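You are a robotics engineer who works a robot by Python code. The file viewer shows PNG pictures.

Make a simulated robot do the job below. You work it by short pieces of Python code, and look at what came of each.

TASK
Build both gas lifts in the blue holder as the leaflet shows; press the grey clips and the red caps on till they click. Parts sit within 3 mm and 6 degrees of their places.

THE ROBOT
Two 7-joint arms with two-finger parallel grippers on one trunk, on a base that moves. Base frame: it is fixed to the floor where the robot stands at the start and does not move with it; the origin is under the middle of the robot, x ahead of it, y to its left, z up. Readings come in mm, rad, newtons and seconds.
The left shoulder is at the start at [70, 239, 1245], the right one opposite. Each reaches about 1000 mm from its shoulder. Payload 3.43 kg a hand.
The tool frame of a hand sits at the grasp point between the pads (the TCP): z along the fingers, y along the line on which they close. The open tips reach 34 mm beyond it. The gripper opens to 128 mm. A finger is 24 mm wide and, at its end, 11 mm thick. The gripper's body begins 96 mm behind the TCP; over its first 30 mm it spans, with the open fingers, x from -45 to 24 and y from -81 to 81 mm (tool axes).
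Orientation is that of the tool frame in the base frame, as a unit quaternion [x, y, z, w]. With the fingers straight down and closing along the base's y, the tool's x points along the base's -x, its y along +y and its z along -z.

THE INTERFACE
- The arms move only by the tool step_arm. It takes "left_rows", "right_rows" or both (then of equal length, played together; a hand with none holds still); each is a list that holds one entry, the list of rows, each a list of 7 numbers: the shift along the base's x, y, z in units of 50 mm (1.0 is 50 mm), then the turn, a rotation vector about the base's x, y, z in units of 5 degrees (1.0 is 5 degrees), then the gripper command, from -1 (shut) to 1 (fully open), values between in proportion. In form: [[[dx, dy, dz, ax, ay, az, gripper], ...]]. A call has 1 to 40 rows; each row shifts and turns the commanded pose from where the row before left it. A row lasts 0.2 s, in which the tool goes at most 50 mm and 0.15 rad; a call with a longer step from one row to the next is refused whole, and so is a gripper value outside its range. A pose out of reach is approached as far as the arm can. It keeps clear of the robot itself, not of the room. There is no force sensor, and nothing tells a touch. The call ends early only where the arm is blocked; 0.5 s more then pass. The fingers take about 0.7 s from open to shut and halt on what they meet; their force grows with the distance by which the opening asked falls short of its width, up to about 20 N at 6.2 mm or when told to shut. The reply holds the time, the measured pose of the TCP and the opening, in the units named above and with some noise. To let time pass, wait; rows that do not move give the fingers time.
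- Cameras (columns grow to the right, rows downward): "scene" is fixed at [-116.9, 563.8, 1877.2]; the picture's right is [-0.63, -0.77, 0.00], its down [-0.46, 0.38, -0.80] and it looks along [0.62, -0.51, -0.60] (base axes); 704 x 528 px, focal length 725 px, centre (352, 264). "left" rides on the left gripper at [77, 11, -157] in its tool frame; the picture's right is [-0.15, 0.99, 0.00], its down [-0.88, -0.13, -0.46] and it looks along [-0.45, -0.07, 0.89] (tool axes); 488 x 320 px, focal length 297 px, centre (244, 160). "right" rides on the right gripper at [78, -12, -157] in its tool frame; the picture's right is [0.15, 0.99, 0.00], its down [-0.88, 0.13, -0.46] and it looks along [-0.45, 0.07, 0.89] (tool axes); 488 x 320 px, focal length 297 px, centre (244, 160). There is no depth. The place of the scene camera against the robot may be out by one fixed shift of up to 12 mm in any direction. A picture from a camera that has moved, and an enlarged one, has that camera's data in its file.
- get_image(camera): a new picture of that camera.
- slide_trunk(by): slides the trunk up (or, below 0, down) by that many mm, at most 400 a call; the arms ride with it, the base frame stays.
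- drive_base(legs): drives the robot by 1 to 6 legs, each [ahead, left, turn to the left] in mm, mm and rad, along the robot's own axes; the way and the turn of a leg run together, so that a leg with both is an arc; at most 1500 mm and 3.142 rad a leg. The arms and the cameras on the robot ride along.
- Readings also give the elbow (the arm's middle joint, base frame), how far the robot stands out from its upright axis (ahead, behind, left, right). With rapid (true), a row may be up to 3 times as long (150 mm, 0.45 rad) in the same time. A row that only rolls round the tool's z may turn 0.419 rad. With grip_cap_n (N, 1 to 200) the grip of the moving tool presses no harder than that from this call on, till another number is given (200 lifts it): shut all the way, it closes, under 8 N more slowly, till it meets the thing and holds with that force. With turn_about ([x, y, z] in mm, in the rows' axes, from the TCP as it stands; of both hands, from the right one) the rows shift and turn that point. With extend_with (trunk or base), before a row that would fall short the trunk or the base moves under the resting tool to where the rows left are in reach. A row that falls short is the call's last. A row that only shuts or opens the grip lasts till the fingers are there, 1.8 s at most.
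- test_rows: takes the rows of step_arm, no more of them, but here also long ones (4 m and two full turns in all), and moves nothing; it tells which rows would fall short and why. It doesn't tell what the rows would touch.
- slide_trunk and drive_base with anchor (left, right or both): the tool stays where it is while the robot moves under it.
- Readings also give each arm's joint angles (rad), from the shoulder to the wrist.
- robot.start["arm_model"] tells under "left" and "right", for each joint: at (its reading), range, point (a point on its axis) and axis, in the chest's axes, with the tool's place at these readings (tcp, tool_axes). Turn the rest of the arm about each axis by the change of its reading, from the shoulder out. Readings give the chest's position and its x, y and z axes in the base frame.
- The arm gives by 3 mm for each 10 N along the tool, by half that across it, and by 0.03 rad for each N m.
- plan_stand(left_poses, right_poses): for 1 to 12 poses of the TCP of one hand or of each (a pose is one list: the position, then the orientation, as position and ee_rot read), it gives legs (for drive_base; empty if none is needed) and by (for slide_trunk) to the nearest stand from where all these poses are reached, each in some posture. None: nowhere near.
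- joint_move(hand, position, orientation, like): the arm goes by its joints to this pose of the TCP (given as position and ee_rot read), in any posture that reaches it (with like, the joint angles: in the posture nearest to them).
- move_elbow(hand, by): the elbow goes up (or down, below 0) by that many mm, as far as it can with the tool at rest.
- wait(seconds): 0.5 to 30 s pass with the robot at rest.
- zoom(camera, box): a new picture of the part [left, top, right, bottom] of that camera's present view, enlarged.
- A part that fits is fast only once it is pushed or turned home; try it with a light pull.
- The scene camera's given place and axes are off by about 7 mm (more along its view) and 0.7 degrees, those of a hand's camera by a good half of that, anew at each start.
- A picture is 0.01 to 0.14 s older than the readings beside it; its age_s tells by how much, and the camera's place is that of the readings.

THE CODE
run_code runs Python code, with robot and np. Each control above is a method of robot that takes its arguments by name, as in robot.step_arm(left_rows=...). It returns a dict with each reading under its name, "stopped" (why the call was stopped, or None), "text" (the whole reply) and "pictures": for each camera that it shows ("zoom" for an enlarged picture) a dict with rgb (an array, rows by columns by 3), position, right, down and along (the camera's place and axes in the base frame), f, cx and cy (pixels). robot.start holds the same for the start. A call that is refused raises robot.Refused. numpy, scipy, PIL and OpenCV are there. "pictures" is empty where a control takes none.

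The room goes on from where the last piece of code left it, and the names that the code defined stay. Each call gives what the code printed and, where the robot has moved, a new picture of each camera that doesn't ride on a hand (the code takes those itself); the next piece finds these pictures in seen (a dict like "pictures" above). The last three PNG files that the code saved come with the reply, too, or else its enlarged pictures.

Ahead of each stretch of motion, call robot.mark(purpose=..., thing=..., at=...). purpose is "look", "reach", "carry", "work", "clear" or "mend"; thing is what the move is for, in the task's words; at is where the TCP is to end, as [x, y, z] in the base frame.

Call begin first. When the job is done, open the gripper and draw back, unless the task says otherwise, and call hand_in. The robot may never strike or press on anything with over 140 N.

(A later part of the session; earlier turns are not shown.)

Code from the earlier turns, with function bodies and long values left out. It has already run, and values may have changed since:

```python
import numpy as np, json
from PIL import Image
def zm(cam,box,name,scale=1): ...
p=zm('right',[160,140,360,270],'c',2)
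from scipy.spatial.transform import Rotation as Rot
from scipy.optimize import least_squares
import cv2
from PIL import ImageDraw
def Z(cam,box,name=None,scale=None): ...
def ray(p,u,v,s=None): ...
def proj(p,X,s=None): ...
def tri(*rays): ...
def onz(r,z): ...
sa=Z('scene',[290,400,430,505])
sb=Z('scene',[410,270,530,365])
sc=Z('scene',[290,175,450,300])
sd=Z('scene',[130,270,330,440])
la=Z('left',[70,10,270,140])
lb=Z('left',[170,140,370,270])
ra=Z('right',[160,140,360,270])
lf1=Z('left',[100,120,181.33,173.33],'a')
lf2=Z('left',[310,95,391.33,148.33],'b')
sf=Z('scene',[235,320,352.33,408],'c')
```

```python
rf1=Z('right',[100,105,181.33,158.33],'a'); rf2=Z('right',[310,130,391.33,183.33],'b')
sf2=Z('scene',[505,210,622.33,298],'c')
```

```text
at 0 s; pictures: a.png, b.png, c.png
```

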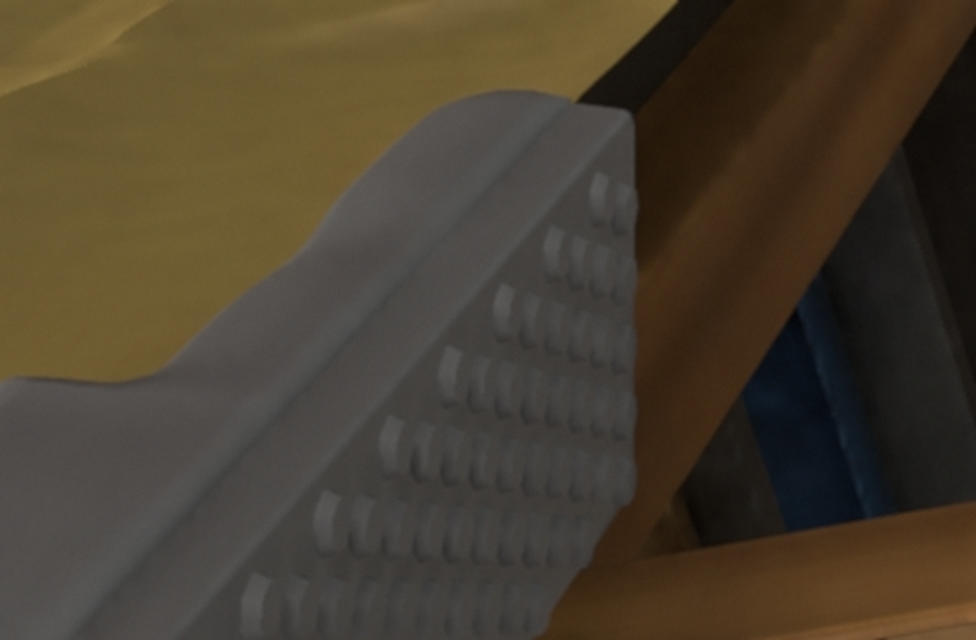

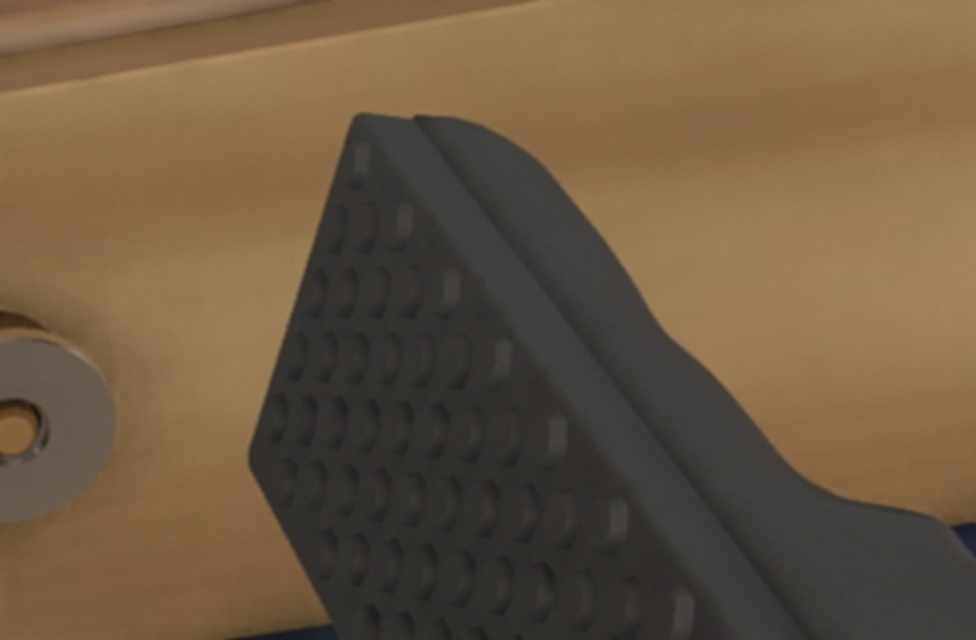

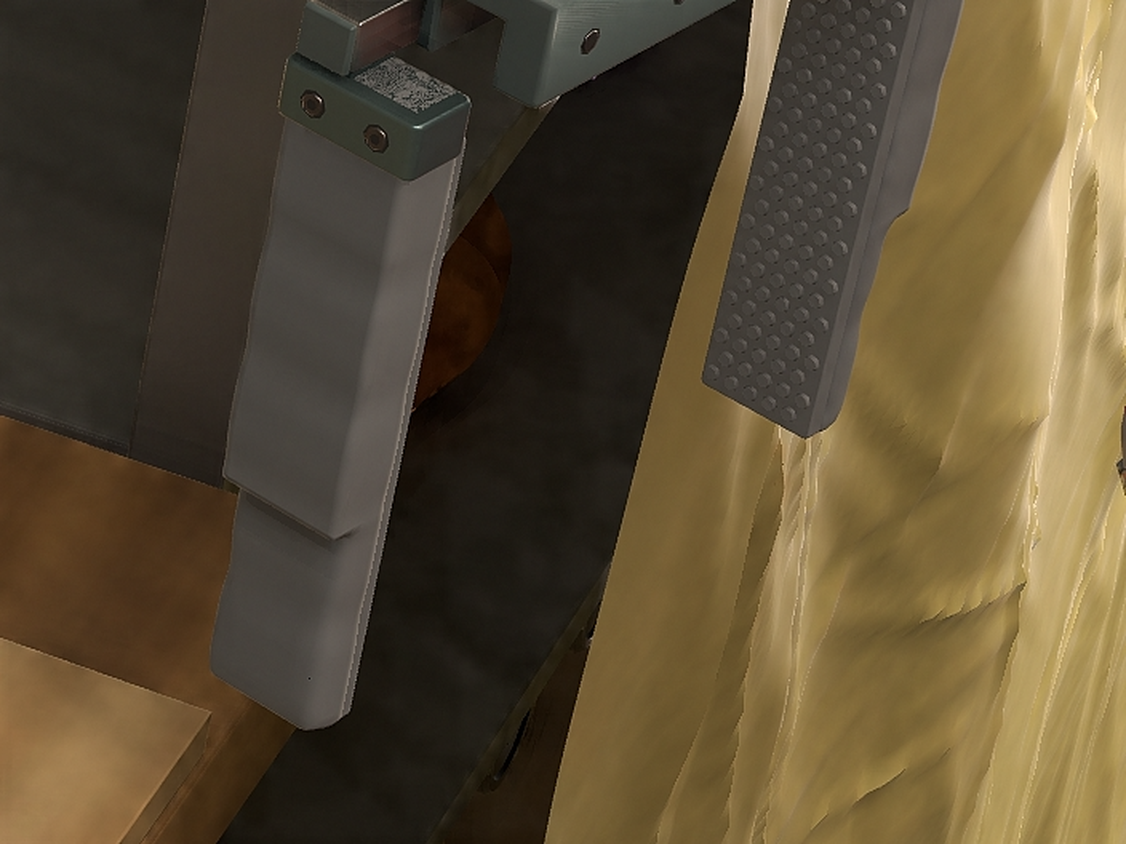

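```python
np.set_printoptions(precision=4,suppress=True,linewidth=160)
for k in ['left_position','left_ee_rot','left_opening','left_joint angles']: print(k,repr(robot.start[k]))
for i in range(3):
    r=robot.get_image(camera='left'); print(r.keys()); p=r['pictures']['left']; print(p['position'],p['right'],p['down'],p['along'],p['f'])
print(r['text'])
print(lf1['f'],lf1['cx'],lf1['cy'])
import inspect
print([m for m in dir(robot) if not m.startswith('_')])
```

```text
left_position [496.5, 164.2, 1173.0]
left_ee_rot [-0.001, 1.0, 0.001, 0.0]
left_opening 128.2
left_joint angles [1.705, 0.661, -1.251, 2.054, -1.283, 1.869, -1.688]
dict_keys(['stopped', 'text', 'taken', 'pictures'])
[ 418.8  175.3 1330.8] [0.1469 0.9892 0.0005] [ 0.8806 -0.1309  0.4553] [ 0.4505 -0.0664 -0.8903] 296.8
dict_keys(['stopped', 'text', 'taken', 'pictures'])
[ 418.8  175.3 1330.8] [0.1469 0.9892 0.0005] [ 0.8806 -0.1309  0.4553] [ 0.4505 -0.0664 -0.8903] 296.8
dict_keys(['stopped', 'text', 'taken', 'pictures'])
[ 418.8  175.3 1330.8] [0.1469 0.9892 0.0005] [ 0.8806 -0.1309  0.4553] [ 0.4505 -0.0664 -0.8903] 296.8
taken
1781.6 864.4 240.1
['Refused', 'start']
at 0 s; pictures: none, as the robot has not moved
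```

```python
np.set_printoptions(precision=2,suppress=True,linewidth=160)
def camR(p):
    M=np.stack([p['right'],p['down'],p['along']],1); U,_,V=np.linalg.svd(M); return U@V
state=dict(robot.start)
STOPS={}   # key -> dict(hand,p,R,open)
MOUNT={'left':[],'right':[]}
def tool(h,st=None):
    st=state if st is None else st
    return np.array(st[h+'_position'],float),Rot.from_quat(st[h+'_ee_rot']).as_matrix()
def stopkey(h):
    k=(h,float(state['time']))
    if k not in STOPS:
        p,R=tool(h); pc=robot.get_image(camera=h)['pictures'][h]
        STOPS[k]=dict(h=h,p=p,R=R,o=state[h+'_opening'],pc=np.array(pc['position'],float),Rc=camR(pc))
        MOUNT[h].append((R.T@(pc['position']-p),R.T@camR(pc)))
    return k
for h in ['left','right']:
    stopkey(h); print(MOUNT[h])
kL0=stopkey('left');kR0=stopkey('right')
OBS=[]  # (cam, stopkey or None, xn, yn, kind, name, stopkey of tool, sigma)
def nrm(p,u,v):
    s=p.get('s',1); return (u/s-p['cx'])/p['f'],(v/s-p['cy'])/p['f']
def obs(p,name,u,v,sig=None):
    k=p.get('key'); x,y=nrm(p,u,v)
    if sig is None: sig=1.5
    OBS.append(dict(cam=p['cam'],k=k,x=x,y=y,name=name,tk=None,sig=max(sig/p.get('s',1)/p['f'],0.00025)))
def obsT(p,tk,sx,sy,u,v,sig=3):
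    x,y=nrm(p,u,v)
    OBS.append(dict(cam=p['cam'],k=p.get('key'),x=x,y=y,name=(sx,sy),tk=tk,sig=max(sig/p.get('s',1)/p['f'],0.00025)))
sh=Z('scene',[300,300,450,440]); rh=Z('right',[290,140,488,270]); lh=Z('left',[0,90,200,240])
for p in [la,lb,lf1,lf2,lh]: p['key']=kL0
for p in [ra,rf1,rf2,rh]: p['key']=kR0
for n,a,b in [('wA1',(829,228),(217,355)),('wA2',(682,422),(388,258)),('brA',(373,335),(557,436)),('ssA',(189,544),(745,354)),('bsA',(526,631),(570,151)),('cA1',(583,226),(388,448))]:
    obs(sa,n,*a);obs(la,n,*b)
for n,a,b in [('wB1',(411,702),(736,129)),('wB2',(531,544),(547,160)),('brB',(297,402),(531,332)),('ssB',(393,273),(359,359)),('bsB',(643,394),(361,189)),('clipB',(472,376),(409,271)),('cB1',(268,574),(672,254))]:
    obs(sb,n,*a);obs(ra,n,*b)
obs(sd,'capA',826,380,3);obs(lb,'capA',74,455,3);obs(sd,'slA',628,609,3);obs(lb,'slA',398,286,3)
obs(sh,'sockA',428,487);obs(sh,'sockB',714,157);obs(rh,'sockA',801,350);obs(rh,'sockB',246,431)
obs(sh,'cA2',171,618);obs(sh,'cB2',647,92);obs(rh,'cA1',929,118);obs(rh,'cA2',879,389);obs(rh,'cB2',71,501);obs(lh,'cA2',801,296);obs(lh,'cB1',49,369)
obs(rh,'wA1',879,3,4)
obsT(lf1,kL0,1,-1,496,157);obsT(lf1,kL0,-1,-1,613,521);obsT(lf2,kL0,1,1,273,139);obsT(lf2,kL0,-1,1,275,529)
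obsT(rf1,kR0,1,-1,633,110);obsT(rf1,kR0,-1,-1,634,502);obsT(rf2,kR0,1,1,356,112);obsT(rf2,kR0,-1,1,248,460)
obsT(sf,kL0,1,-1,1003,365,2);obsT(sf,kL0,-1,-1,906,283,2);obsT(sf,kL0,1,1,265,776,2)
obsT(sf2,kR0,1,-1,808,439,2);obsT(sf2,kR0,-1,-1,702,382,2);obsT(sf2,kR0,1,1,349,713,2)
S0=robot.start['pictures']['scene']; SP=np.array(S0['position'],float); SR=camR(S0)
SAMEZ=[['wA1','wA2','wB1','wB2','brA','brB'],['ssA','ssB'],['bsA','bsB'],['cA1','cA2','cB1','cB2'],['sockA','sockB']]
CAL={c:np.zeros(6) for c in ['scene','left','right']}; FING=np.array([12.,0.,34.]); PTS={}; DSTOP={}
def mount(h):
    t=np.mean([m[0] for m in MOUNT[h]],0); R=Rot.from_matrix([m[1] for m in MOUNT[h]]).mean().as_matrix(); return t,R
def rv(v): return cv2.Rodrigues(np.asarray(v,float))[0]
def toolpose(k,ds=None,mt=None):
    s=STOPS[k]; t,Rm=mount(s['h']) if mt is None else mt
    R=s['Rc']@Rm.T; p=s['pc']-R@t
    if ds is None: ds=DSTOP.get(k,np.zeros(6))
    return p+ds[:3],rv(ds[3:])@R
def campose(cam,k,cal=None,ds=None,mt=None):
    cal=CAL[cam] if cal is None else cal
    if cam=='scene': p,R=SP,SR
    else:
        mt=mount(cam) if mt is None else mt
        pt,Rt=toolpose(k,ds,mt); p=pt+Rt@mt[0]; R=Rt@mt[1]
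    return p+R@cal[:3],R@rv(cal[3:])
PN=[0.3,0.0012]
def BA(verbose=True):
    global FING
    names=sorted({o['name'] for o in OBS if o['tk'] is None})
    keys=sorted({o[q] for o in OBS for q in ('k','tk') if o[q] is not None})
    mts={h:mount(h) for h in ('left','right')}
    for n in names:
        if n not in PTS:
            rs=[]
            for o in OBS:
                if o['name']==n:
                    p,R=campose(o['cam'],o['k']); d=R@[o['x'],o['y'],1]; rs.append((p,d/np.linalg.norm(d)))
            PTS[n]=tri(*rs)[0] if len(rs)>1 else onz(rs[0],900)
    x0=np.concatenate([CAL['scene'],CAL['left'],CAL['right'],FING]+[DSTOP.get(k,np.zeros(6)) for k in keys]+[PTS[n] for n in names])
    def un(x):
        cal={'scene':x[:6],'left':x[6:12],'right':x[12:18]}; f=x[18:21]
        ds={k:x[21+6*i:27+6*i] for i,k in enumerate(keys)}; b=21+6*len(keys)
        return cal,f,ds,{n:x[b+3*i:b+3*i+3] for i,n in enumerate(names)}
    def res(x):
        cal,f,ds,P=un(x); r=[]
        cp={(c,k):campose(c,k,cal[c],ds.get(k),mts.get(c)) for c,k in {(o['cam'],o['k']) for o in OBS}}
        tp={k:toolpose(k,ds[k],mts[k[0]]) for k in keys}
        for o in OBS:
            p,R=cp[(o['cam'],o['k'])]
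            if o['tk'] is None: X=P[o['name']]
            else:
                pt,Rt=tp[o['tk']]; X=pt+Rt@[o['name'][0]*f[0],o['name'][1]*(STOPS[o['tk']]['o']/2+f[1]),f[2]]
            d=R.T@(X-p); r+=[(d[0]/d[2]-o['x'])/o['sig'],(d[1]/d[2]-o['y'])/o['sig']]
        r+=list(cal['scene']/[8,8,10,.01,.01,.01])
        for h in ('left','right'): r+=list(cal[h]/[3,3,3,.006,.006,.006])
        r+=list((f-[12,0,34])/[.5,.5,.5])
        for k in keys: r+=list(ds[k]/([PN[0]]*3+[PN[1]]*3))
        for g in SAMEZ:
            g=[n for n in g if n in P]
            if len(g)>1:
                m=np.mean([P[n][2] for n in g]); r+=[(P[n][2]-m)/0.2 for n in g]
        return np.array(r)
    sol=least_squares(res,x0,loss='soft_l1',f_scale=2,x_scale='jac',max_nfev=30)
    cal,f,ds,P=un(sol.x); CAL.update({c:cal[c].copy() for c in cal}); FING=f.copy(); DSTOP.update(ds); PTS.update(P)
    r=res(sol.x); cov=np.linalg.pinv(sol.jac.T@sol.jac); sd_=np.sqrt(np.diag(cov)); sc_,sf_,_,sP=un(sd_)
    if verbose:
        for c in cal: print(c,cal[c][:3],np.degrees(cal[c][3:]),'+-',sc_[c][:3],np.degrees(sc_[c][3:]))
        print('fing',f,'rms',np.sqrt(np.mean(r[:2*len(OBS)]**2)))
        for i,o in enumerate(OBS):
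            if np.hypot(*r[2*i:2*i+2])>3: print('  out',o['cam'],o['k'],o['name'],r[2*i:2*i+2])
        if verbose>1:
            for n in names: print(n,P[n],sP[n])
            for k in keys: print(k,ds[k][:3],ds[k][3:]*1000)
BA(2)
```

```text
[(array([  77.68,   11.57, -157.78]), array([[-0.15, -0.88, -0.45],
       [ 0.99, -0.13, -0.07],
       [ 0.  , -0.46,  0.89]]))]
[(array([  78.01,  -11.9 , -156.54]), array([[ 0.15, -0.88, -0.45],
       [ 0.99,  0.13,  0.07],
       [-0.  , -0.46,  0.89]]))]
scene [-3.84  1.17 21.5 ] [-0.05 -0.15 -0.56] +- [3.06 2.42 2.57] [0.12 0.16 0.09]
left [ 5.23 -1.3   2.55] [-0.05 -0.09 -0.17] +- [0.58 0.62 0.76] [0.16 0.14 0.07]
right [ 0.34 -4.24 -3.44] [ 0.1  -0.44  0.18] +- [0.72 0.62 0.76] [0.15 0.18 0.07]
fing [11.75  0.71 33.93] rms 0.6202702019091372
  out right ('right', 0.0) (-1, -1) [-0.27 -3.77]
brA [522.69  77.16 904.95] [0.9  0.54 1.32]
brB [ 644.63 -282.7   905.  ] [1.34 0.71 1.32]
bsA [446.38  98.77 904.71] [0.77 0.51 1.48]
bsB [ 597.67 -346.53  904.7 ] [1.3  0.8  1.48]
cA1 [520.49  23.27 900.74] [0.94 0.6  1.39]
cA2 [622.56  58.2  900.79] [1.24 0.68 1.42]
cB1 [ 610.41 -240.78  900.7 ] [1.19 0.74 1.38]
cB2 [ 712.55 -205.68  900.68] [1.6  0.77 1.41]
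capA [753.53  25.17 920.06] [ 8.71  4.64 10.07]
clipB [ 630.98 -326.29  898.43] [1.45 0.84 1.64]
slA [688.35 152.19 933.98] [3.43 1.32 4.38]
sockA [588.76 -10.72 937.88] [1.02 0.65 1.26]
sockB [ 643.91 -171.69  937.89] [1.18 0.64 1.26]
ssA [508.35 135.44 898.54] [0.93 0.57 1.61]
ssB [ 668.79 -338.48  898.54] [1.59 0.87 1.62]
wA1 [485.08 -14.95 904.98] [0.82 0.54 1.31]
wA2 [466.02  41.87 904.95] [0.77 0.52 1.31]
wB1 [ 558.95 -232.75  905.  ] [1.03 0.61 1.3 ]
wB2 [ 578.16 -289.52  904.99] [1.11 0.67 1.31]
('left', 0.0) [-0.02  0.    0.06] [-0.05  0.08 -0.72]
('right', 0.0) [ 0.01  0.   -0.05] [-0.41 -0.1   0.54]
at 0 s; pictures: 038_zoom.png, 039_zoom.png, 040_zoom.png
```

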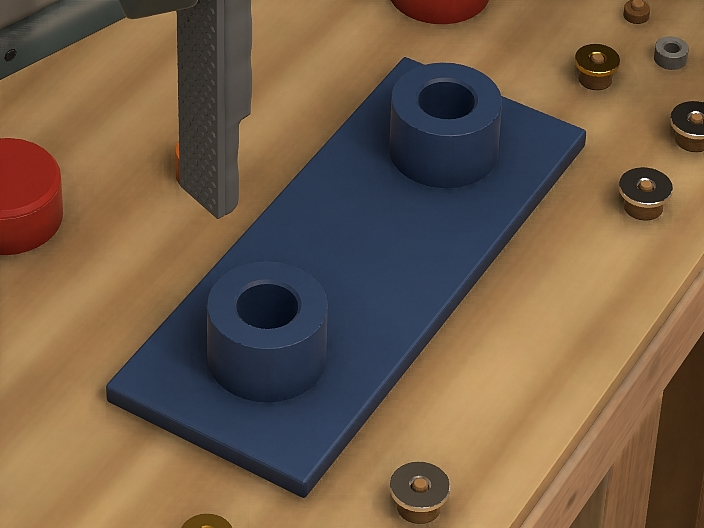

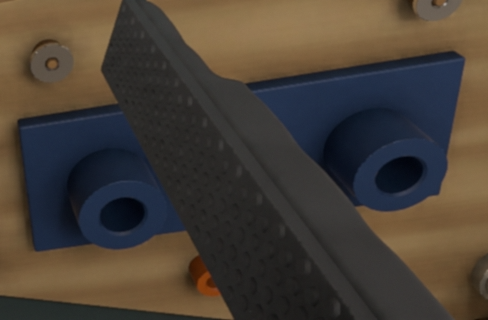

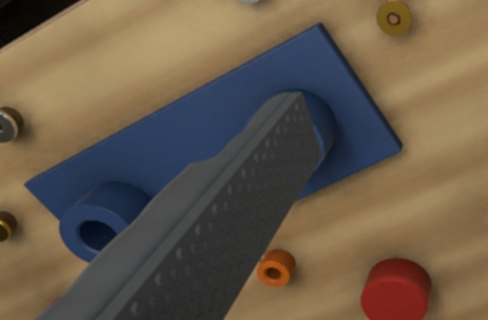

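```python
def C(p):
    q=dict(p); pos,R=campose(p['cam'],p.get('key')); q['position']=pos; q['right'],q['down'],q['along']=R.T; return q
def Rr(p,u,v): return ray(C(p),u,v)
def zat(r,xy):
    o,d=r; t=((np.asarray(xy[:2])-o[:2])@d[:2])/(d[:2]@d[:2]); X=o+d*t; return X[2],np.linalg.norm(X[:2]-xy[:2])
def width(p,a,b,X):
    r1=Rr(p,*a);r2=Rr(p,*b); return np.linalg.norm(r1[1]-r2[1])*np.linalg.norm(X-r1[0])
def circ(c,r,n=72):
    a=np.linspace(0,2*np.pi,n); return np.stack([c[0]+r*np.cos(a),c[1]+r*np.sin(a),np.full(n,c[2])],1)
def show(p,name,circles=(),pts=()):
    q=C(p); s=p['s']; im=Image.fromarray(p['rgb']); im=im.resize((int(im.width*s),int(im.height*s)),Image.LANCZOS); d=ImageDraw.Draw(im)
    for c,r in circles:
        for u,v in proj(q,circ(c,r)): d.ellipse([u-0.7,v-0.7,u+0.7,v+0.7],fill=(0,255,0))
    for X in pts:
        u,v=proj(q,X); d.line([u-5,v,u+5,v],fill=(0,255,255)); d.line([u,v-5,u,v+5],fill=(0,255,255))
    im.save(name+'.png')
print('table',zat(Rr(sa,581,257),PTS['cA1']),zat(Rr(sh,171,641),PTS['cA2']),zat(Rr(sb,267,611),PTS['cB1']))
print('washer dia',width(sa,(765,232),(893,232),PTS['wA1']),'hole',width(sa,(810,230),(848,230),PTS['wA1']),'brass',width(sa,(316,338),(432,338),PTS['brA']))
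print('sock',width(sh,(331,487),(525,487),PTS['sockA']),'hole',width(sh,(379,490),(476,490),PTS['sockA']),width(sh,(374,487),(482,487),PTS['sockA']))
print('clip',width(sb,(431,376),(513,376),PTS['clipB']),width(sb,(454,379),(490,379),PTS['clipB']))
Z('scene',[440,220,557,308],'a')
Z('scene',[165,320,282,408],'b')
Z('scene',[280,180,397,268],'c')
```

```text
table (np.float64(891.1253575940806), np.float64(0.05269967584302467)) (np.float64(891.2104773951072), np.float64(0.42352477550170164)) (np.float64(889.8092793781434), np.float64(0.5734951964832692))
washer dia 26.878763671166656 hole 7.980631005777242 brass 23.92903476663108
sock 56.28056407743577 hole 28.142306423819086 31.33662267117726
clip 18.605251697552063 8.168038943836477
at 0 s; pictures: a.png, b.png, c.png
```

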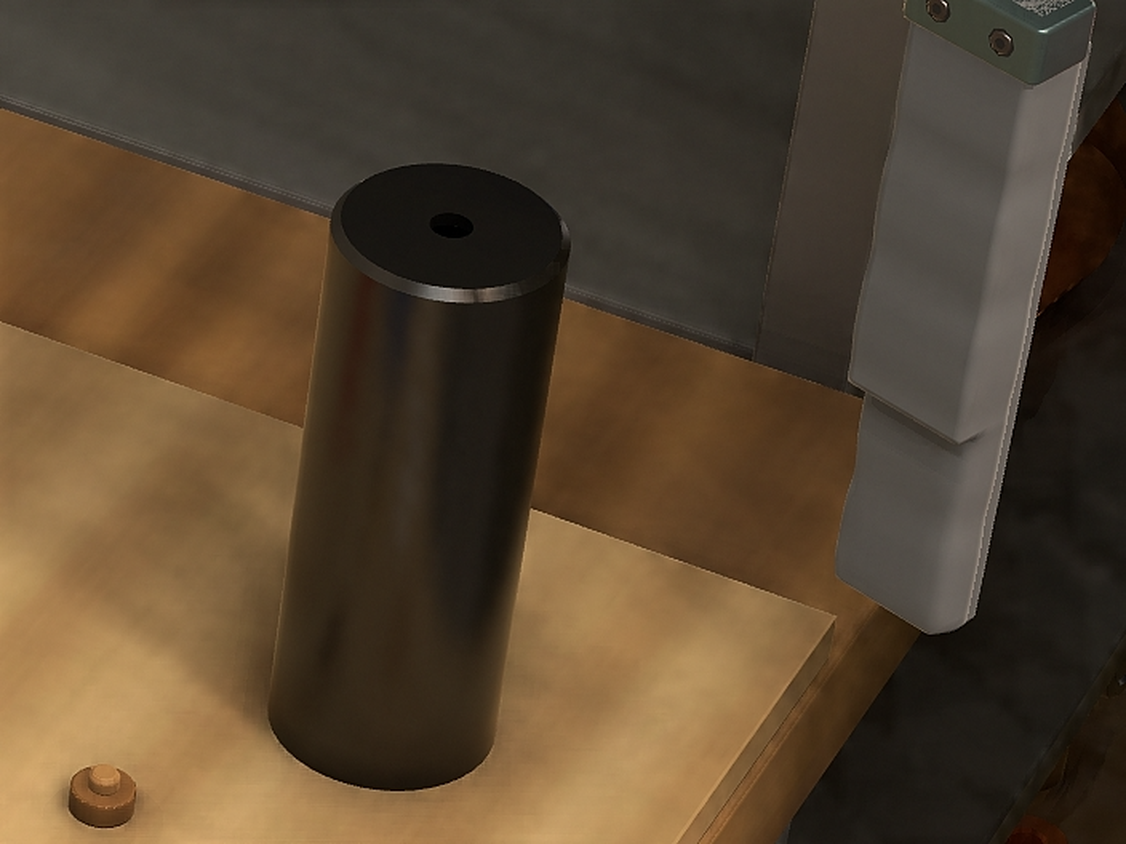

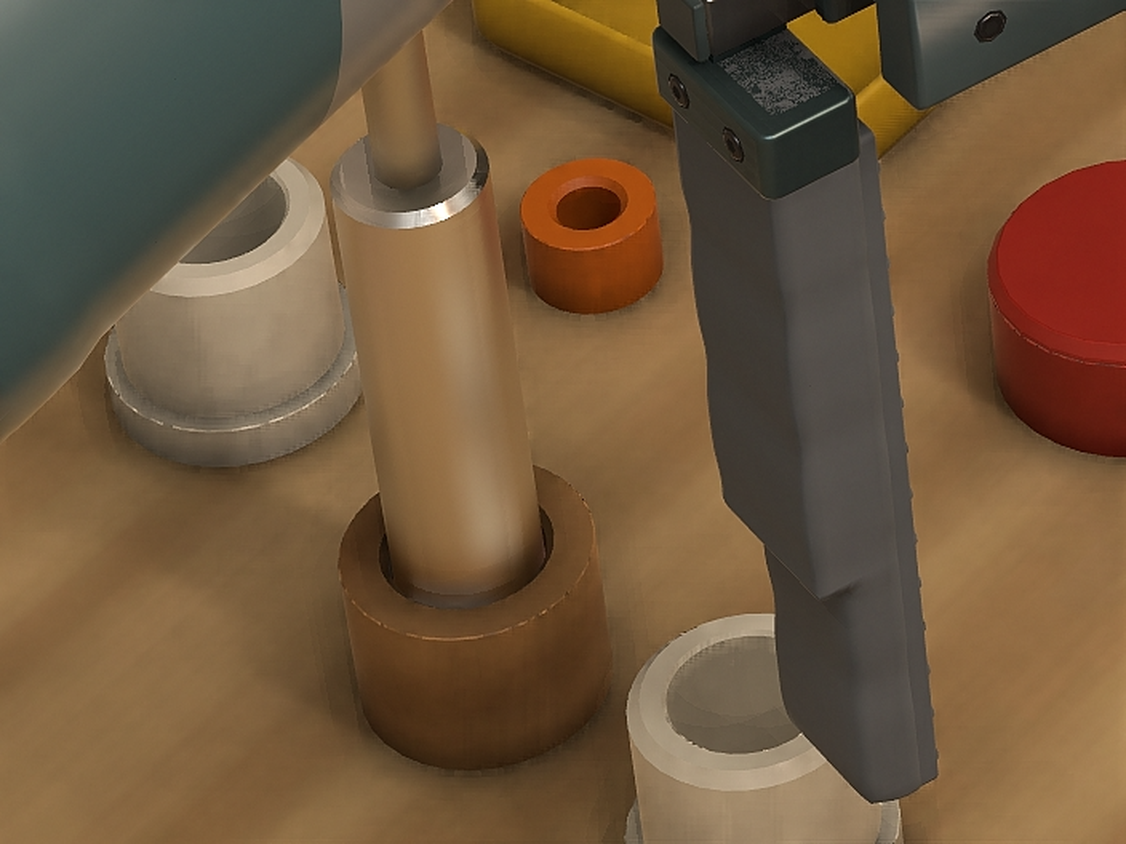

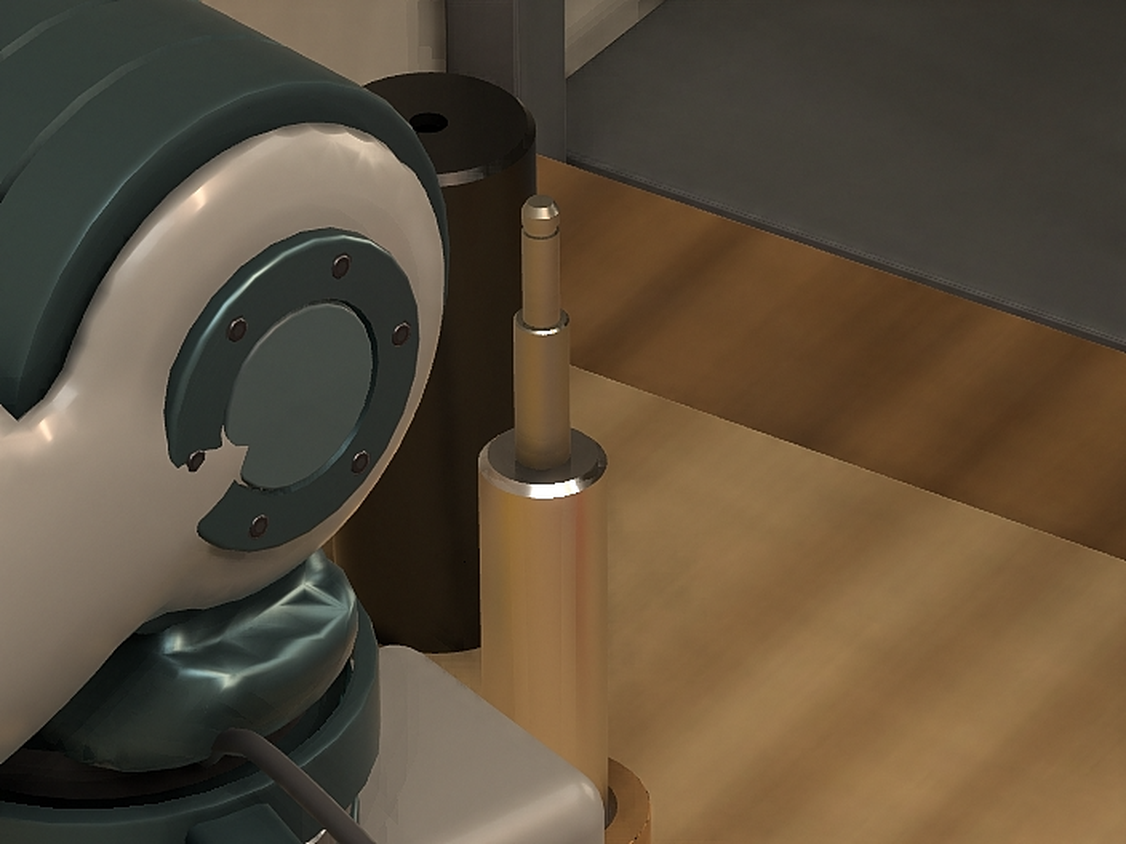

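```python
TZ=890.7
s1=Z('scene',[440,220,557,308]); s2=Z('scene',[165,320,282,408]); s3=Z('scene',[280,180,397,268])
def foot(p,uv,r,z=TZ):
    # nearest bottom rim point of an upright cylinder -> centre
    ra_=Rr(p,*uv); X=onz(ra_,z); h=ra_[1].copy(); h[2]=0; h/=np.linalg.norm(h); return X+h*r
X=foot(s1,(380,789),24); w=width(s1,(269,715),(495,733),X); X=foot(s1,(376,788),w/2); print('tube1',X,w,zat(Rr(s1,451,226),X),'hole',width(s1,(430,225),(473,227),X+[0,0,140])); tube1=X
X=foot(s2,(489,768),22); w=width(s2,(339,565),(598,540),X+[0,0,30]); X=foot(s2,(492,767),w/2); print('cartA stand',X,w,zat(Rr(s2,468,549),X),'body top',zat(Rr(s2,408,168),X),width(s2,(331,183),(489,168),X+[0,0,110]),'rod',width(s2,(365,100),(434,95),X+[0,0,120])); cartA=X
X=foot(s2,(598,313),13); w=width(s2,(521,210),(658,197),X+[0,0,20]); print('orange1',X,w,zat(Rr(s2,589,202),X),width(s2,(557,210),(622,205),X+[0,0,20])); or1=X
X=foot(s2,(238,466),24); w=width(s2,(107,385),(362,362),X+[0,0,8]); print('sleeve2',X,w,zat(Rr(s2,213,212),X)); sl2=X
X=foot(sd,(640,746),23.5); w=width(sd,(563,692),(707,678),X+[0,0,8]); print('sleeve1',X,w,zat(Rr(sd,628,607),X),width(sd,(564,618),(692,605),X+[0,0,45])); sl1=X
X=foot(sf,(466,457),27); w=width(sf,(315,266),(603,258),X+[0,0,26]); print('cap1',X,w,zat(Rr(sf,459,251),X)); cap1=X
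X=onz(Rr(sc,756,757),TZ+29); print('cap2',X,width(sc,(665,770),(848,770),X)); cap2=X
X=foot(sd,(166,662),9); print('clipA',X); clipA=X
zt=zat(Rr(s2,408,168),cartA)[0]
X=onz(Rr(s3,543,453),zt); print('cartB',X,width(s3,(479,465),(607,465),X),'shoulder',zat(Rr(s3,541,320),X),'top',zat(Rr(s3,540,202),X),'pin',width(s3,(523,270),(560,270),X+[0,0,50]),width(s3,(514,350),(570,350),X+[0,0,25])); cartB=X
X=onz(Rr(s3,429,122),zat(Rr(s1,451,226),tube1)[0]); print('tube2',X); tube2=X
print('orange2',onz(Rr(lh,546,545),TZ+20))
print('tray corner',onz(Rr(s2,476,45),TZ),onz(Rr(s2,880,158),TZ))
print('table corner',onz(Rr(s1,836,616),TZ),onz(Rr(s1,680,840),TZ), onz(Rr(sa,675,808),TZ))
```

```text
tube1 [ 650.04 -408.01  890.7 ] 49.24953392399457 (np.float64(1023.5362741998929), np.float64(1.3076945215939768)) hole 8.838609534934076
cartA stand [761.51 170.73 890.7 ] 47.4158020317341 (np.float64(924.1157319826557), np.float64(1.729191515832813)) body top (np.float64(1019.9444837683415), np.float64(1.4416197361090066)) 27.872320325223658 rod 12.097781071776927
orange1 [843.83  96.25 890.7 ] 27.034056452380444 (np.float64(908.8105999949071), np.float64(1.1307937008981372)) 12.81008832651375
sleeve2 [861.17 170.07 890.7 ] 49.08656894404236 (np.float64(935.5714002568702), np.float64(3.806710776178881))
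sleeve1 [688.31 153.9  890.7 ] 50.36626449920497 (np.float64(935.6727734034743), np.float64(1.6772035643133494)) 44.00639691225763
cap1 [754.38  26.12 890.7 ] 56.27777134682281 (np.float64(920.2450150964784), np.float64(1.4598799141550605))
cap2 [ 751.21 -265.14  919.7 ] 56.250828089627994
clipA [814.67 273.21 890.7 ]
cartB [ 889.4  -209.75 1019.94] 27.712338756912207 shoulder (np.float64(1054.1507734882775), np.float64(0.2017803565613973)) top (np.float64(1083.7277904537418), np.float64(0.21285942932009536)) pin 7.85196765296983 12.002220862373457
tube2 [1009.5  -270.03 1023.54]
orange2 [714.36 -69.82 910.7 ]
tray corner [917.39  80.   890.7 ] [835.49  32.99 890.7 ]
table corner [ 611.96 -514.3   890.7 ] [ 581.84 -427.16  890.7 ] [404.57  95.41 890.7 ]
at 0 s; pictures: 044_zoom.png, 045_zoom.png, 046_zoom.png
```

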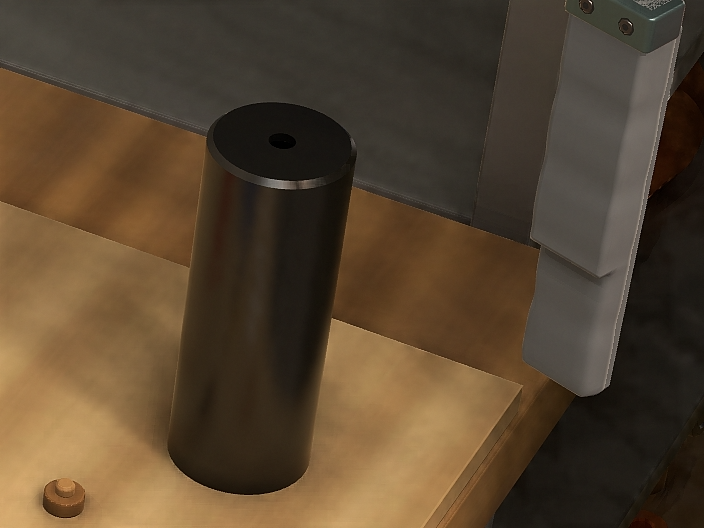

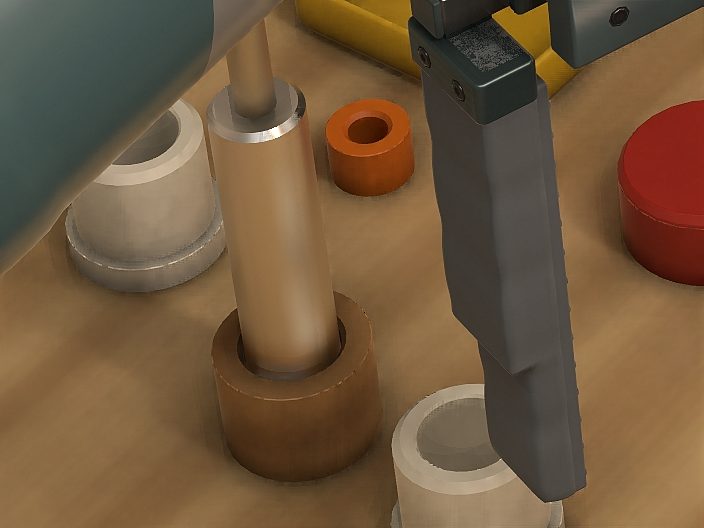

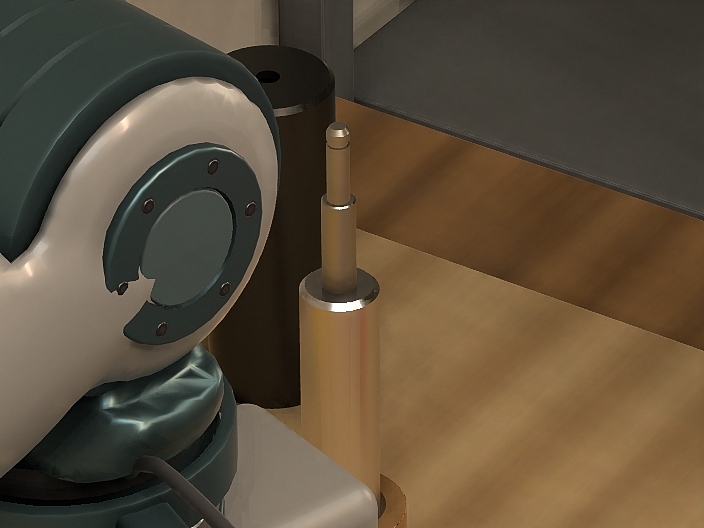

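```python
q=Z('scene',[400,200,704,528],'a',1.5)
r_=Z('right',[0,0,488,320],'b'); r_['key']=kR0
l_=Z('left',[0,0,488,320],'c'); l_['key']=kL0
for uv in [(410,75),(412,5),(345,130),(335,175),(380,157),(470,142),(520,135),(545,155),(970,78),(750,3)]:
    print(uv,onz(Rr(r_,*uv),0),onz(Rr(r_,*uv),200))
for uv in [(140,60),(115,0),(100,110),(0,132)]:
    print('L',uv,onz(Rr(l_,*uv),0),onz(Rr(l_,*uv),200))
def Rd(yaw=0,tilt=0):
    # tool down, yawed about z; tilt>0 leans the fingers forward
    return Rot.from_euler('z',yaw,degrees=True)*Rot.from_euler('y',-tilt,degrees=True)*Rot.from_quat([0,1,0,0])
def P7(p,yaw=0,tilt=0): return [float(x) for x in p]+[float(x) for x in Rd(yaw,tilt).as_quat()]
r=robot.plan_stand(left_poses=[P7([861,170,950]),P7([815,273,925]),P7([589,-11,1200]),P7([446,99,930]),P7([880,0,930])],right_poses=[P7([1010,-270,1020]),P7([644,-172,1220]),P7([559,-233,930])])
print(r['text'])
```

```text
(410, 75) [ 486.64 -510.1     0.  ] [ 467.37 -487.58  200.  ]
(412, 5) [ 359.99 -516.5     0.  ] [ 360.11 -493.    200.  ]
(345, 130) [ 614.31 -638.15    0.  ] [ 575.5  -596.03  200.  ]
(335, 175) [ 713.4  -656.88    0.  ] [ 659.43 -611.89  200.  ]
(380, 157) [ 660.42 -561.14    0.  ] [ 614.56 -530.81  200.  ]
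(470, 142) [ 601.52 -371.91    0.  ] [ 564.68 -370.54  200.  ]
(520, 135) [ 572.1  -268.22    0.  ] [ 539.76 -282.72  200.  ]
(545, 155) [ 605.83 -207.79    0.  ] [ 568.33 -231.54  200.  ]
(970, 78) [331.67 622.36   0.  ] [336.12 471.57 200.  ]
(750, 3) [264.61 132.66   0.  ] [279.33  56.81 200.  ]
L (140, 60) [ 394.99 -541.9     0.  ] [ 398.69 -433.1   200.  ]
L (115, 0) [ 284.6  -546.16    0.  ] [ 304.93 -436.72  200.  ]
L (100, 110) [ 475.5  -666.48    0.  ] [ 467.07 -538.92  200.  ]
L (0, 132) [ 486.85 -901.15    0.  ] [ 476.72 -738.25  200.  ]
legs: [[225.0, -225.0, 0.0], [0.0, 0.0, 0.262]]
by: 200.0
at 0 s; pictures: scene, a.png, b.png, c.png
```

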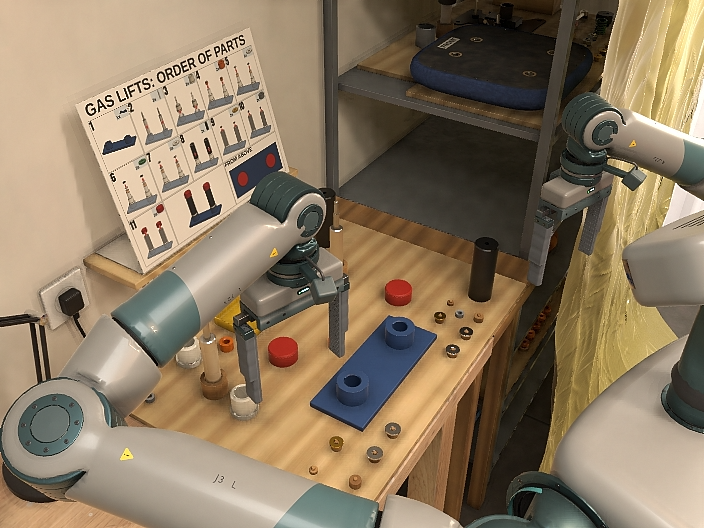

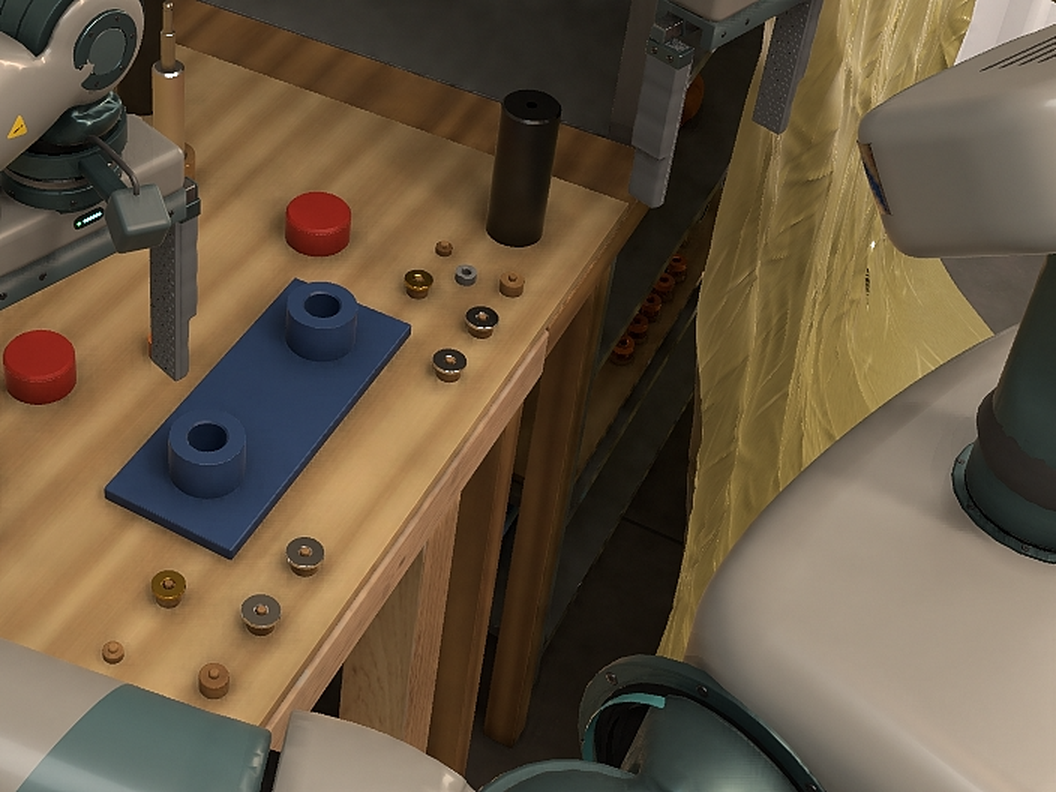

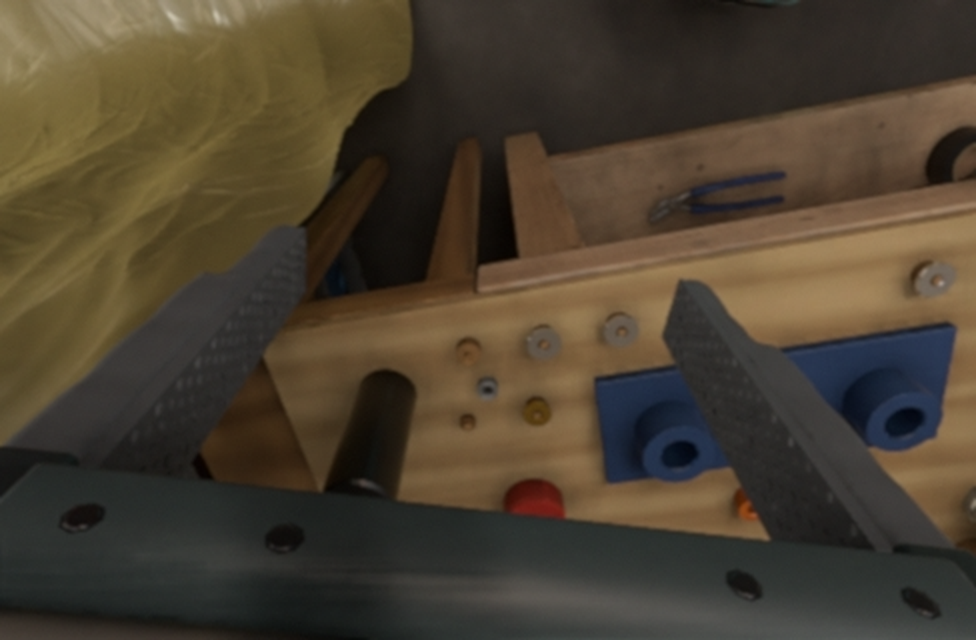

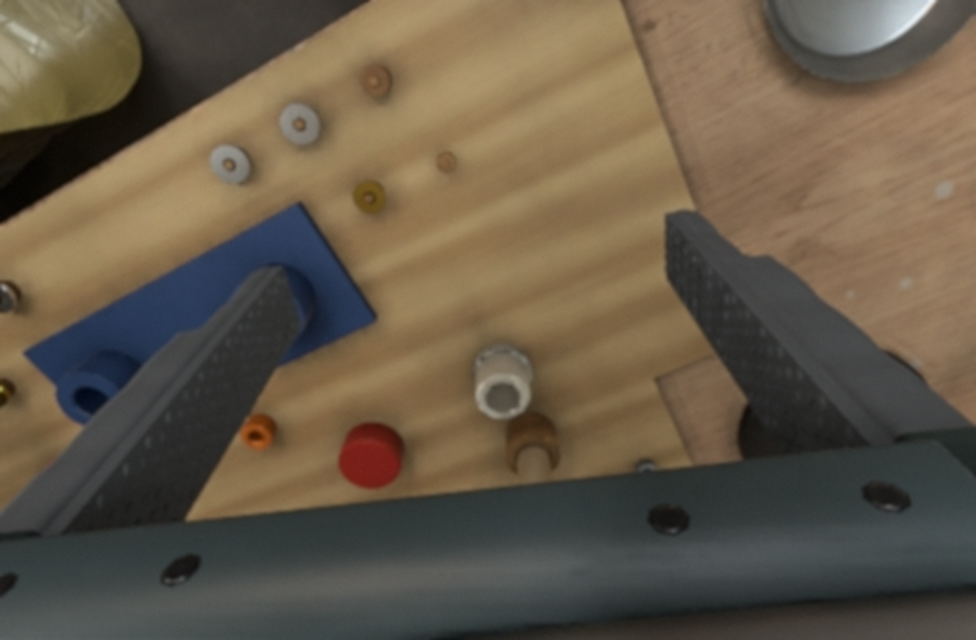

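```python
sfull=Z('scene',[0,0,704,528],None,1)
im=Image.open('b.png'); d=ImageDraw.Draw(im)
iml=Image.open('c.png'); dl=ImageDraw.Draw(iml)
for uv in [(541,468),(552,420),(556,370),(556,310),(565,250),(575,215),(597,140),(606,70),(617,0)]:
    r=Rr(sfull,*uv); P=np.array([onz(r,z) for z in range(0,1600,100)])
    for pic,dd in ((r_,d),(l_,dl)):
        q=proj(C(pic),P); ok=(P-C(pic)['position'])@C(pic)['along']>20
        dd.line([tuple(x) for x in q[ok]],fill=(255,0,0))
        for z,x,o in zip(range(0,1600,100),q,ok):
            if o: dd.text(tuple(x),str(z//100),fill=(0,255,255))
    print(uv,[tuple(onz(r,z)[:2].round()) for z in (200,600,900,1100,1300)])
im.save('b.png'); iml.save('c.png')
for uv in [(570,0),(548,130),(527,255)]:
    r=Rr(sfull,*uv); print('post',uv,[tuple(onz(r,z)[:2].round()) for z in (800,900,1000,1100,1200,1300,1400)])
Z('scene',[480,0,704,168],'a')
```

```text
(541, 468) [(np.float64(553.0), np.float64(-663.0)), (np.float64(396.0), np.float64(-370.0)), (np.float64(278.0), np.float64(-150.0)), (np.float64(199.0), np.float64(-3.0)), (np.float64(120.0), np.float64(143.0))]
(552, 420) [(np.float64(645.0), np.float64(-826.0)), (np.float64(465.0), np.float64(-494.0)), (np.float64(331.0), np.float64(-244.0)), (np.float64(241.0), np.float64(-78.0)), (np.float64(151.0), np.float64(88.0))]
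(556, 370) [(np.float64(770.0), np.float64(-1003.0)), (np.float64(560.0), np.float64(-628.0)), (np.float64(403.0), np.float64(-347.0)), (np.float64(298.0), np.float64(-159.0)), (np.float64(193.0), np.float64(28.0))]
(556, 310) [(np.float64(958.0), np.float64(-1241.0)), (np.float64(703.0), np.float64(-809.0)), (np.float64(512.0), np.float64(-484.0)), (np.float64(385.0), np.float64(-268.0)), (np.float64(257.0), np.float64(-52.0))]
(565, 250) [(np.float64(1167.0), np.float64(-1561.0)), (np.float64(862.0), np.float64(-1052.0)), (np.float64(633.0), np.float64(-670.0)), (np.float64(481.0), np.float64(-415.0)), (np.float64(328.0), np.float64(-161.0))]
(575, 215) [(np.float64(1300.0), np.float64(-1799.0)), (np.float64(963.0), np.float64(-1233.0)), (np.float64(710.0), np.float64(-808.0)), (np.float64(542.0), np.float64(-525.0)), (np.float64(373.0), np.float64(-242.0))]
(597, 140) [(np.float64(1659.0), np.float64(-2448.0)), (np.float64(1236.0), np.float64(-1725.0)), (np.float64(918.0), np.float64(-1183.0)), (np.float64(706.0), np.float64(-822.0)), (np.float64(495.0), np.float64(-461.0))]
(606, 70) [(np.float64(2177.0), np.float64(-3251.0)), (np.float64(1629.0), np.float64(-2335.0)), (np.float64(1218.0), np.float64(-1649.0)), (np.float64(944.0), np.float64(-1191.0)), (np.float64(670.0), np.float64(-733.0))]
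(617, 0) [(np.float64(2946.0), np.float64(-4471.0)), (np.float64(2213.0), np.float64(-3262.0)), (np.float64(1664.0), np.float64(-2356.0)), (np.float64(1297.0), np.float64(-1751.0)), (np.float64(931.0), np.float64(-1147.0))]
post (570, 0) [(np.float64(1985.0), np.float64(-2479.0)), (np.float64(1789.0), np.float64(-2193.0)), (np.float64(1593.0), np.float64(-1908.0)), (np.float64(1397.0), np.float64(-1622.0)), (np.float64(1200.0), np.float64(-1337.0)), (np.float64(1004.0), np.float64(-1052.0)), (np.float64(808.0), np.float64(-766.0))]
post (548, 130) [(np.float64(1166.0), np.float64(-1297.0)), (np.float64(1047.0), np.float64(-1123.0)), (np.float64(928.0), np.float64(-949.0)), (np.float64(808.0), np.float64(-774.0)), (np.float64(689.0), np.float64(-600.0)), (np.float64(570.0), np.float64(-426.0)), (np.float64(451.0), np.float64(-251.0))]
post (527, 255) [(np.float64(755.0), np.float64(-705.0)), (np.float64(675.0), np.float64(-587.0)), (np.float64(594.0), np.float64(-468.0)), (np.float64(513.0), np.float64(-349.0)), (np.float64(433.0), np.float64(-231.0)), (np.float64(352.0), np.float64(-112.0)), (np.float64(272.0), np.float64(6.0))]
at 0 s; pictures: b.png, c.png, a.png
```

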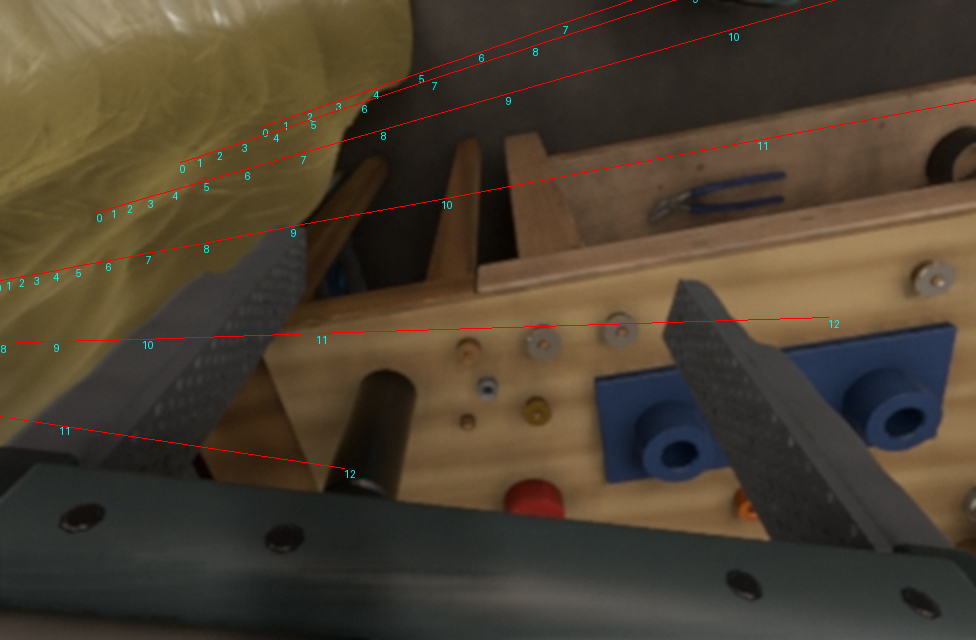

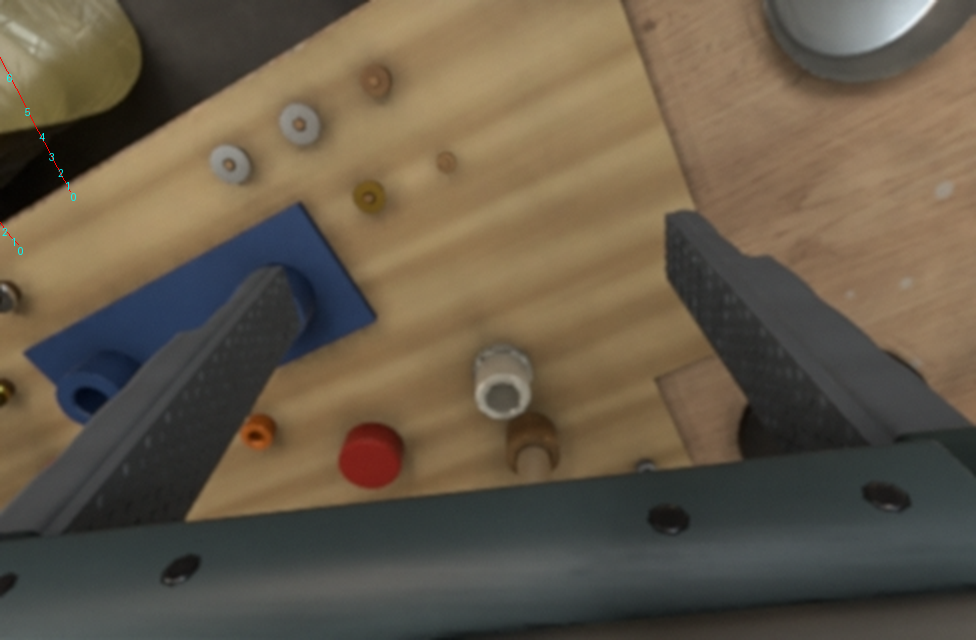

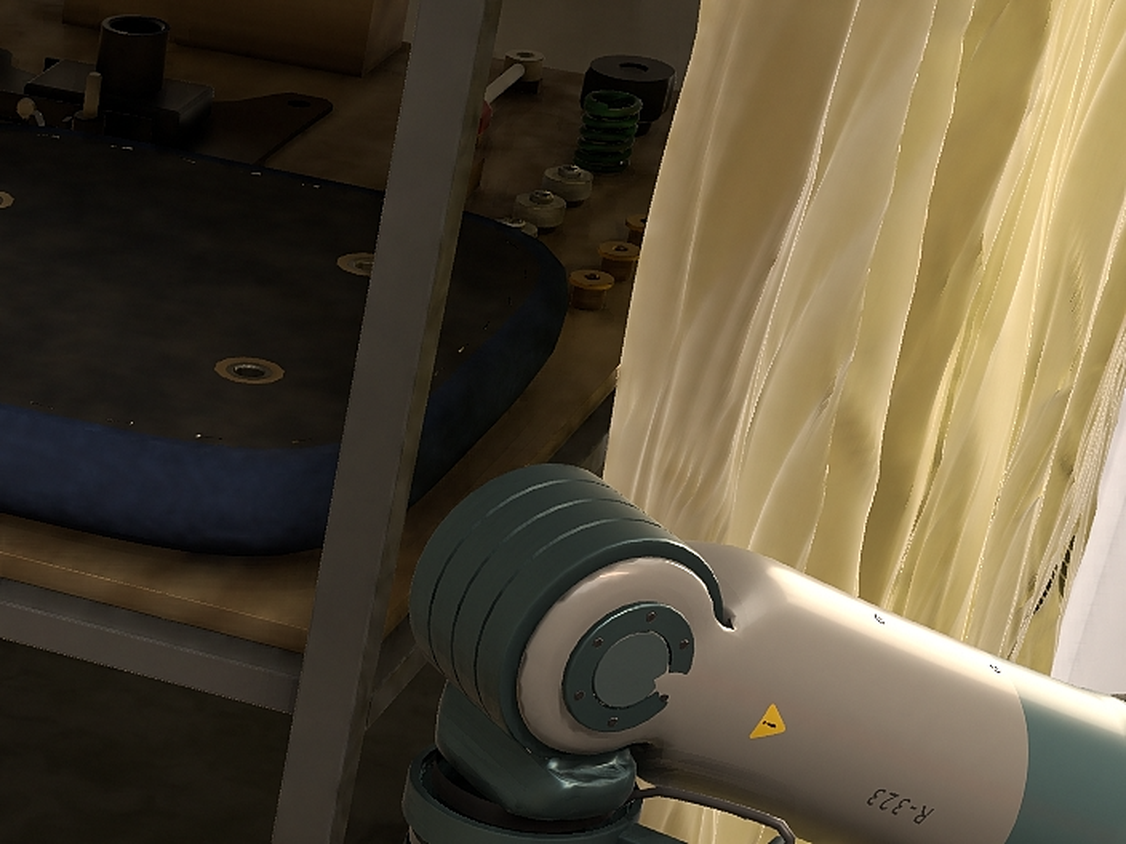

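```python
N_=np.array([0.947,0.322,0]);T_=np.array([-0.322,0.947,0])
def nt(X): return np.array([X@N_,X@T_,X[2]]).round()
for uv in [(146,281),(85,259),(142,273),(75,102),(247,28),(289,174),(298,172),(45,322),(0,322),(45,380)]:
    r=Rr(sfull,*uv); print(uv,[tuple(int(a) for a in nt(onz(r,z))) for z in (891,950,1000,1050,1100,1200,1300,1400)])
Z('scene',[0,230,240,410],'a')
Z('scene',[0,380,200,528],'b')
```

```text
(146, 281) [(1112, -248, 891), (1050, -199, 950), (997, -157, 1000), (944, -116, 1050), (891, -74, 1100), (785, 9, 1200), (679, 92, 1300), (573, 175, 1400)]
(85, 259) [(1285, -232, 891), (1212, -184, 950), (1150, -143, 1000), (1089, -102, 1050), (1027, -62, 1100), (903, 20, 1200), (779, 101, 1300), (656, 183, 1400)]
(142, 273) [(1140, -264, 891), (1076, -214, 950), (1022, -171, 1000), (967, -129, 1050), (913, -87, 1100), (804, -2, 1200), (695, 83, 1300), (587, 167, 1400)]
(75, 102) [(1965, -789, 891), (1850, -707, 950), (1754, -638, 1000), (1657, -568, 1050), (1560, -499, 1100), (1367, -360, 1200), (1173, -222, 1300), (980, -83, 1400)]
(247, 28) [(1946, -1627, 891), (1833, -1494, 950), (1737, -1382, 1000), (1641, -1269, 1050), (1546, -1157, 1100), (1354, -932, 1200), (1162, -707, 1300), (971, -482, 1400)]
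(289, 174) [(1127, -789, 891), (1063, -707, 950), (1010, -638, 1000), (956, -568, 1050), (902, -499, 1100), (795, -360, 1200), (688, -222, 1300), (580, -83, 1400)]
(298, 172) [(1113, -811, 891), (1050, -727, 950), (997, -657, 1000), (944, -587, 1050), (891, -516, 1100), (785, -375, 1200), (680, -234, 1300), (574, -93, 1400)]
(45, 322) [(1186, -42, 891), (1119, -5, 950), (1062, 26, 1000), (1006, 57, 1050), (949, 87, 1100), (835, 149, 1200), (722, 211, 1300), (609, 273, 1400)]
(0, 322) [(1262, 7, 891), (1190, 40, 950), (1130, 69, 1000), (1069, 97, 1050), (1008, 126, 1100), (887, 182, 1200), (766, 239, 1300), (645, 296, 1400)]
(45, 380) [(1055, 65, 891), (996, 95, 950), (946, 120, 1000), (896, 146, 1050), (846, 171, 1100), (746, 222, 1200), (646, 273, 1300), (546, 324, 1400)]
at 0 s; pictures: a.png, b.png
```

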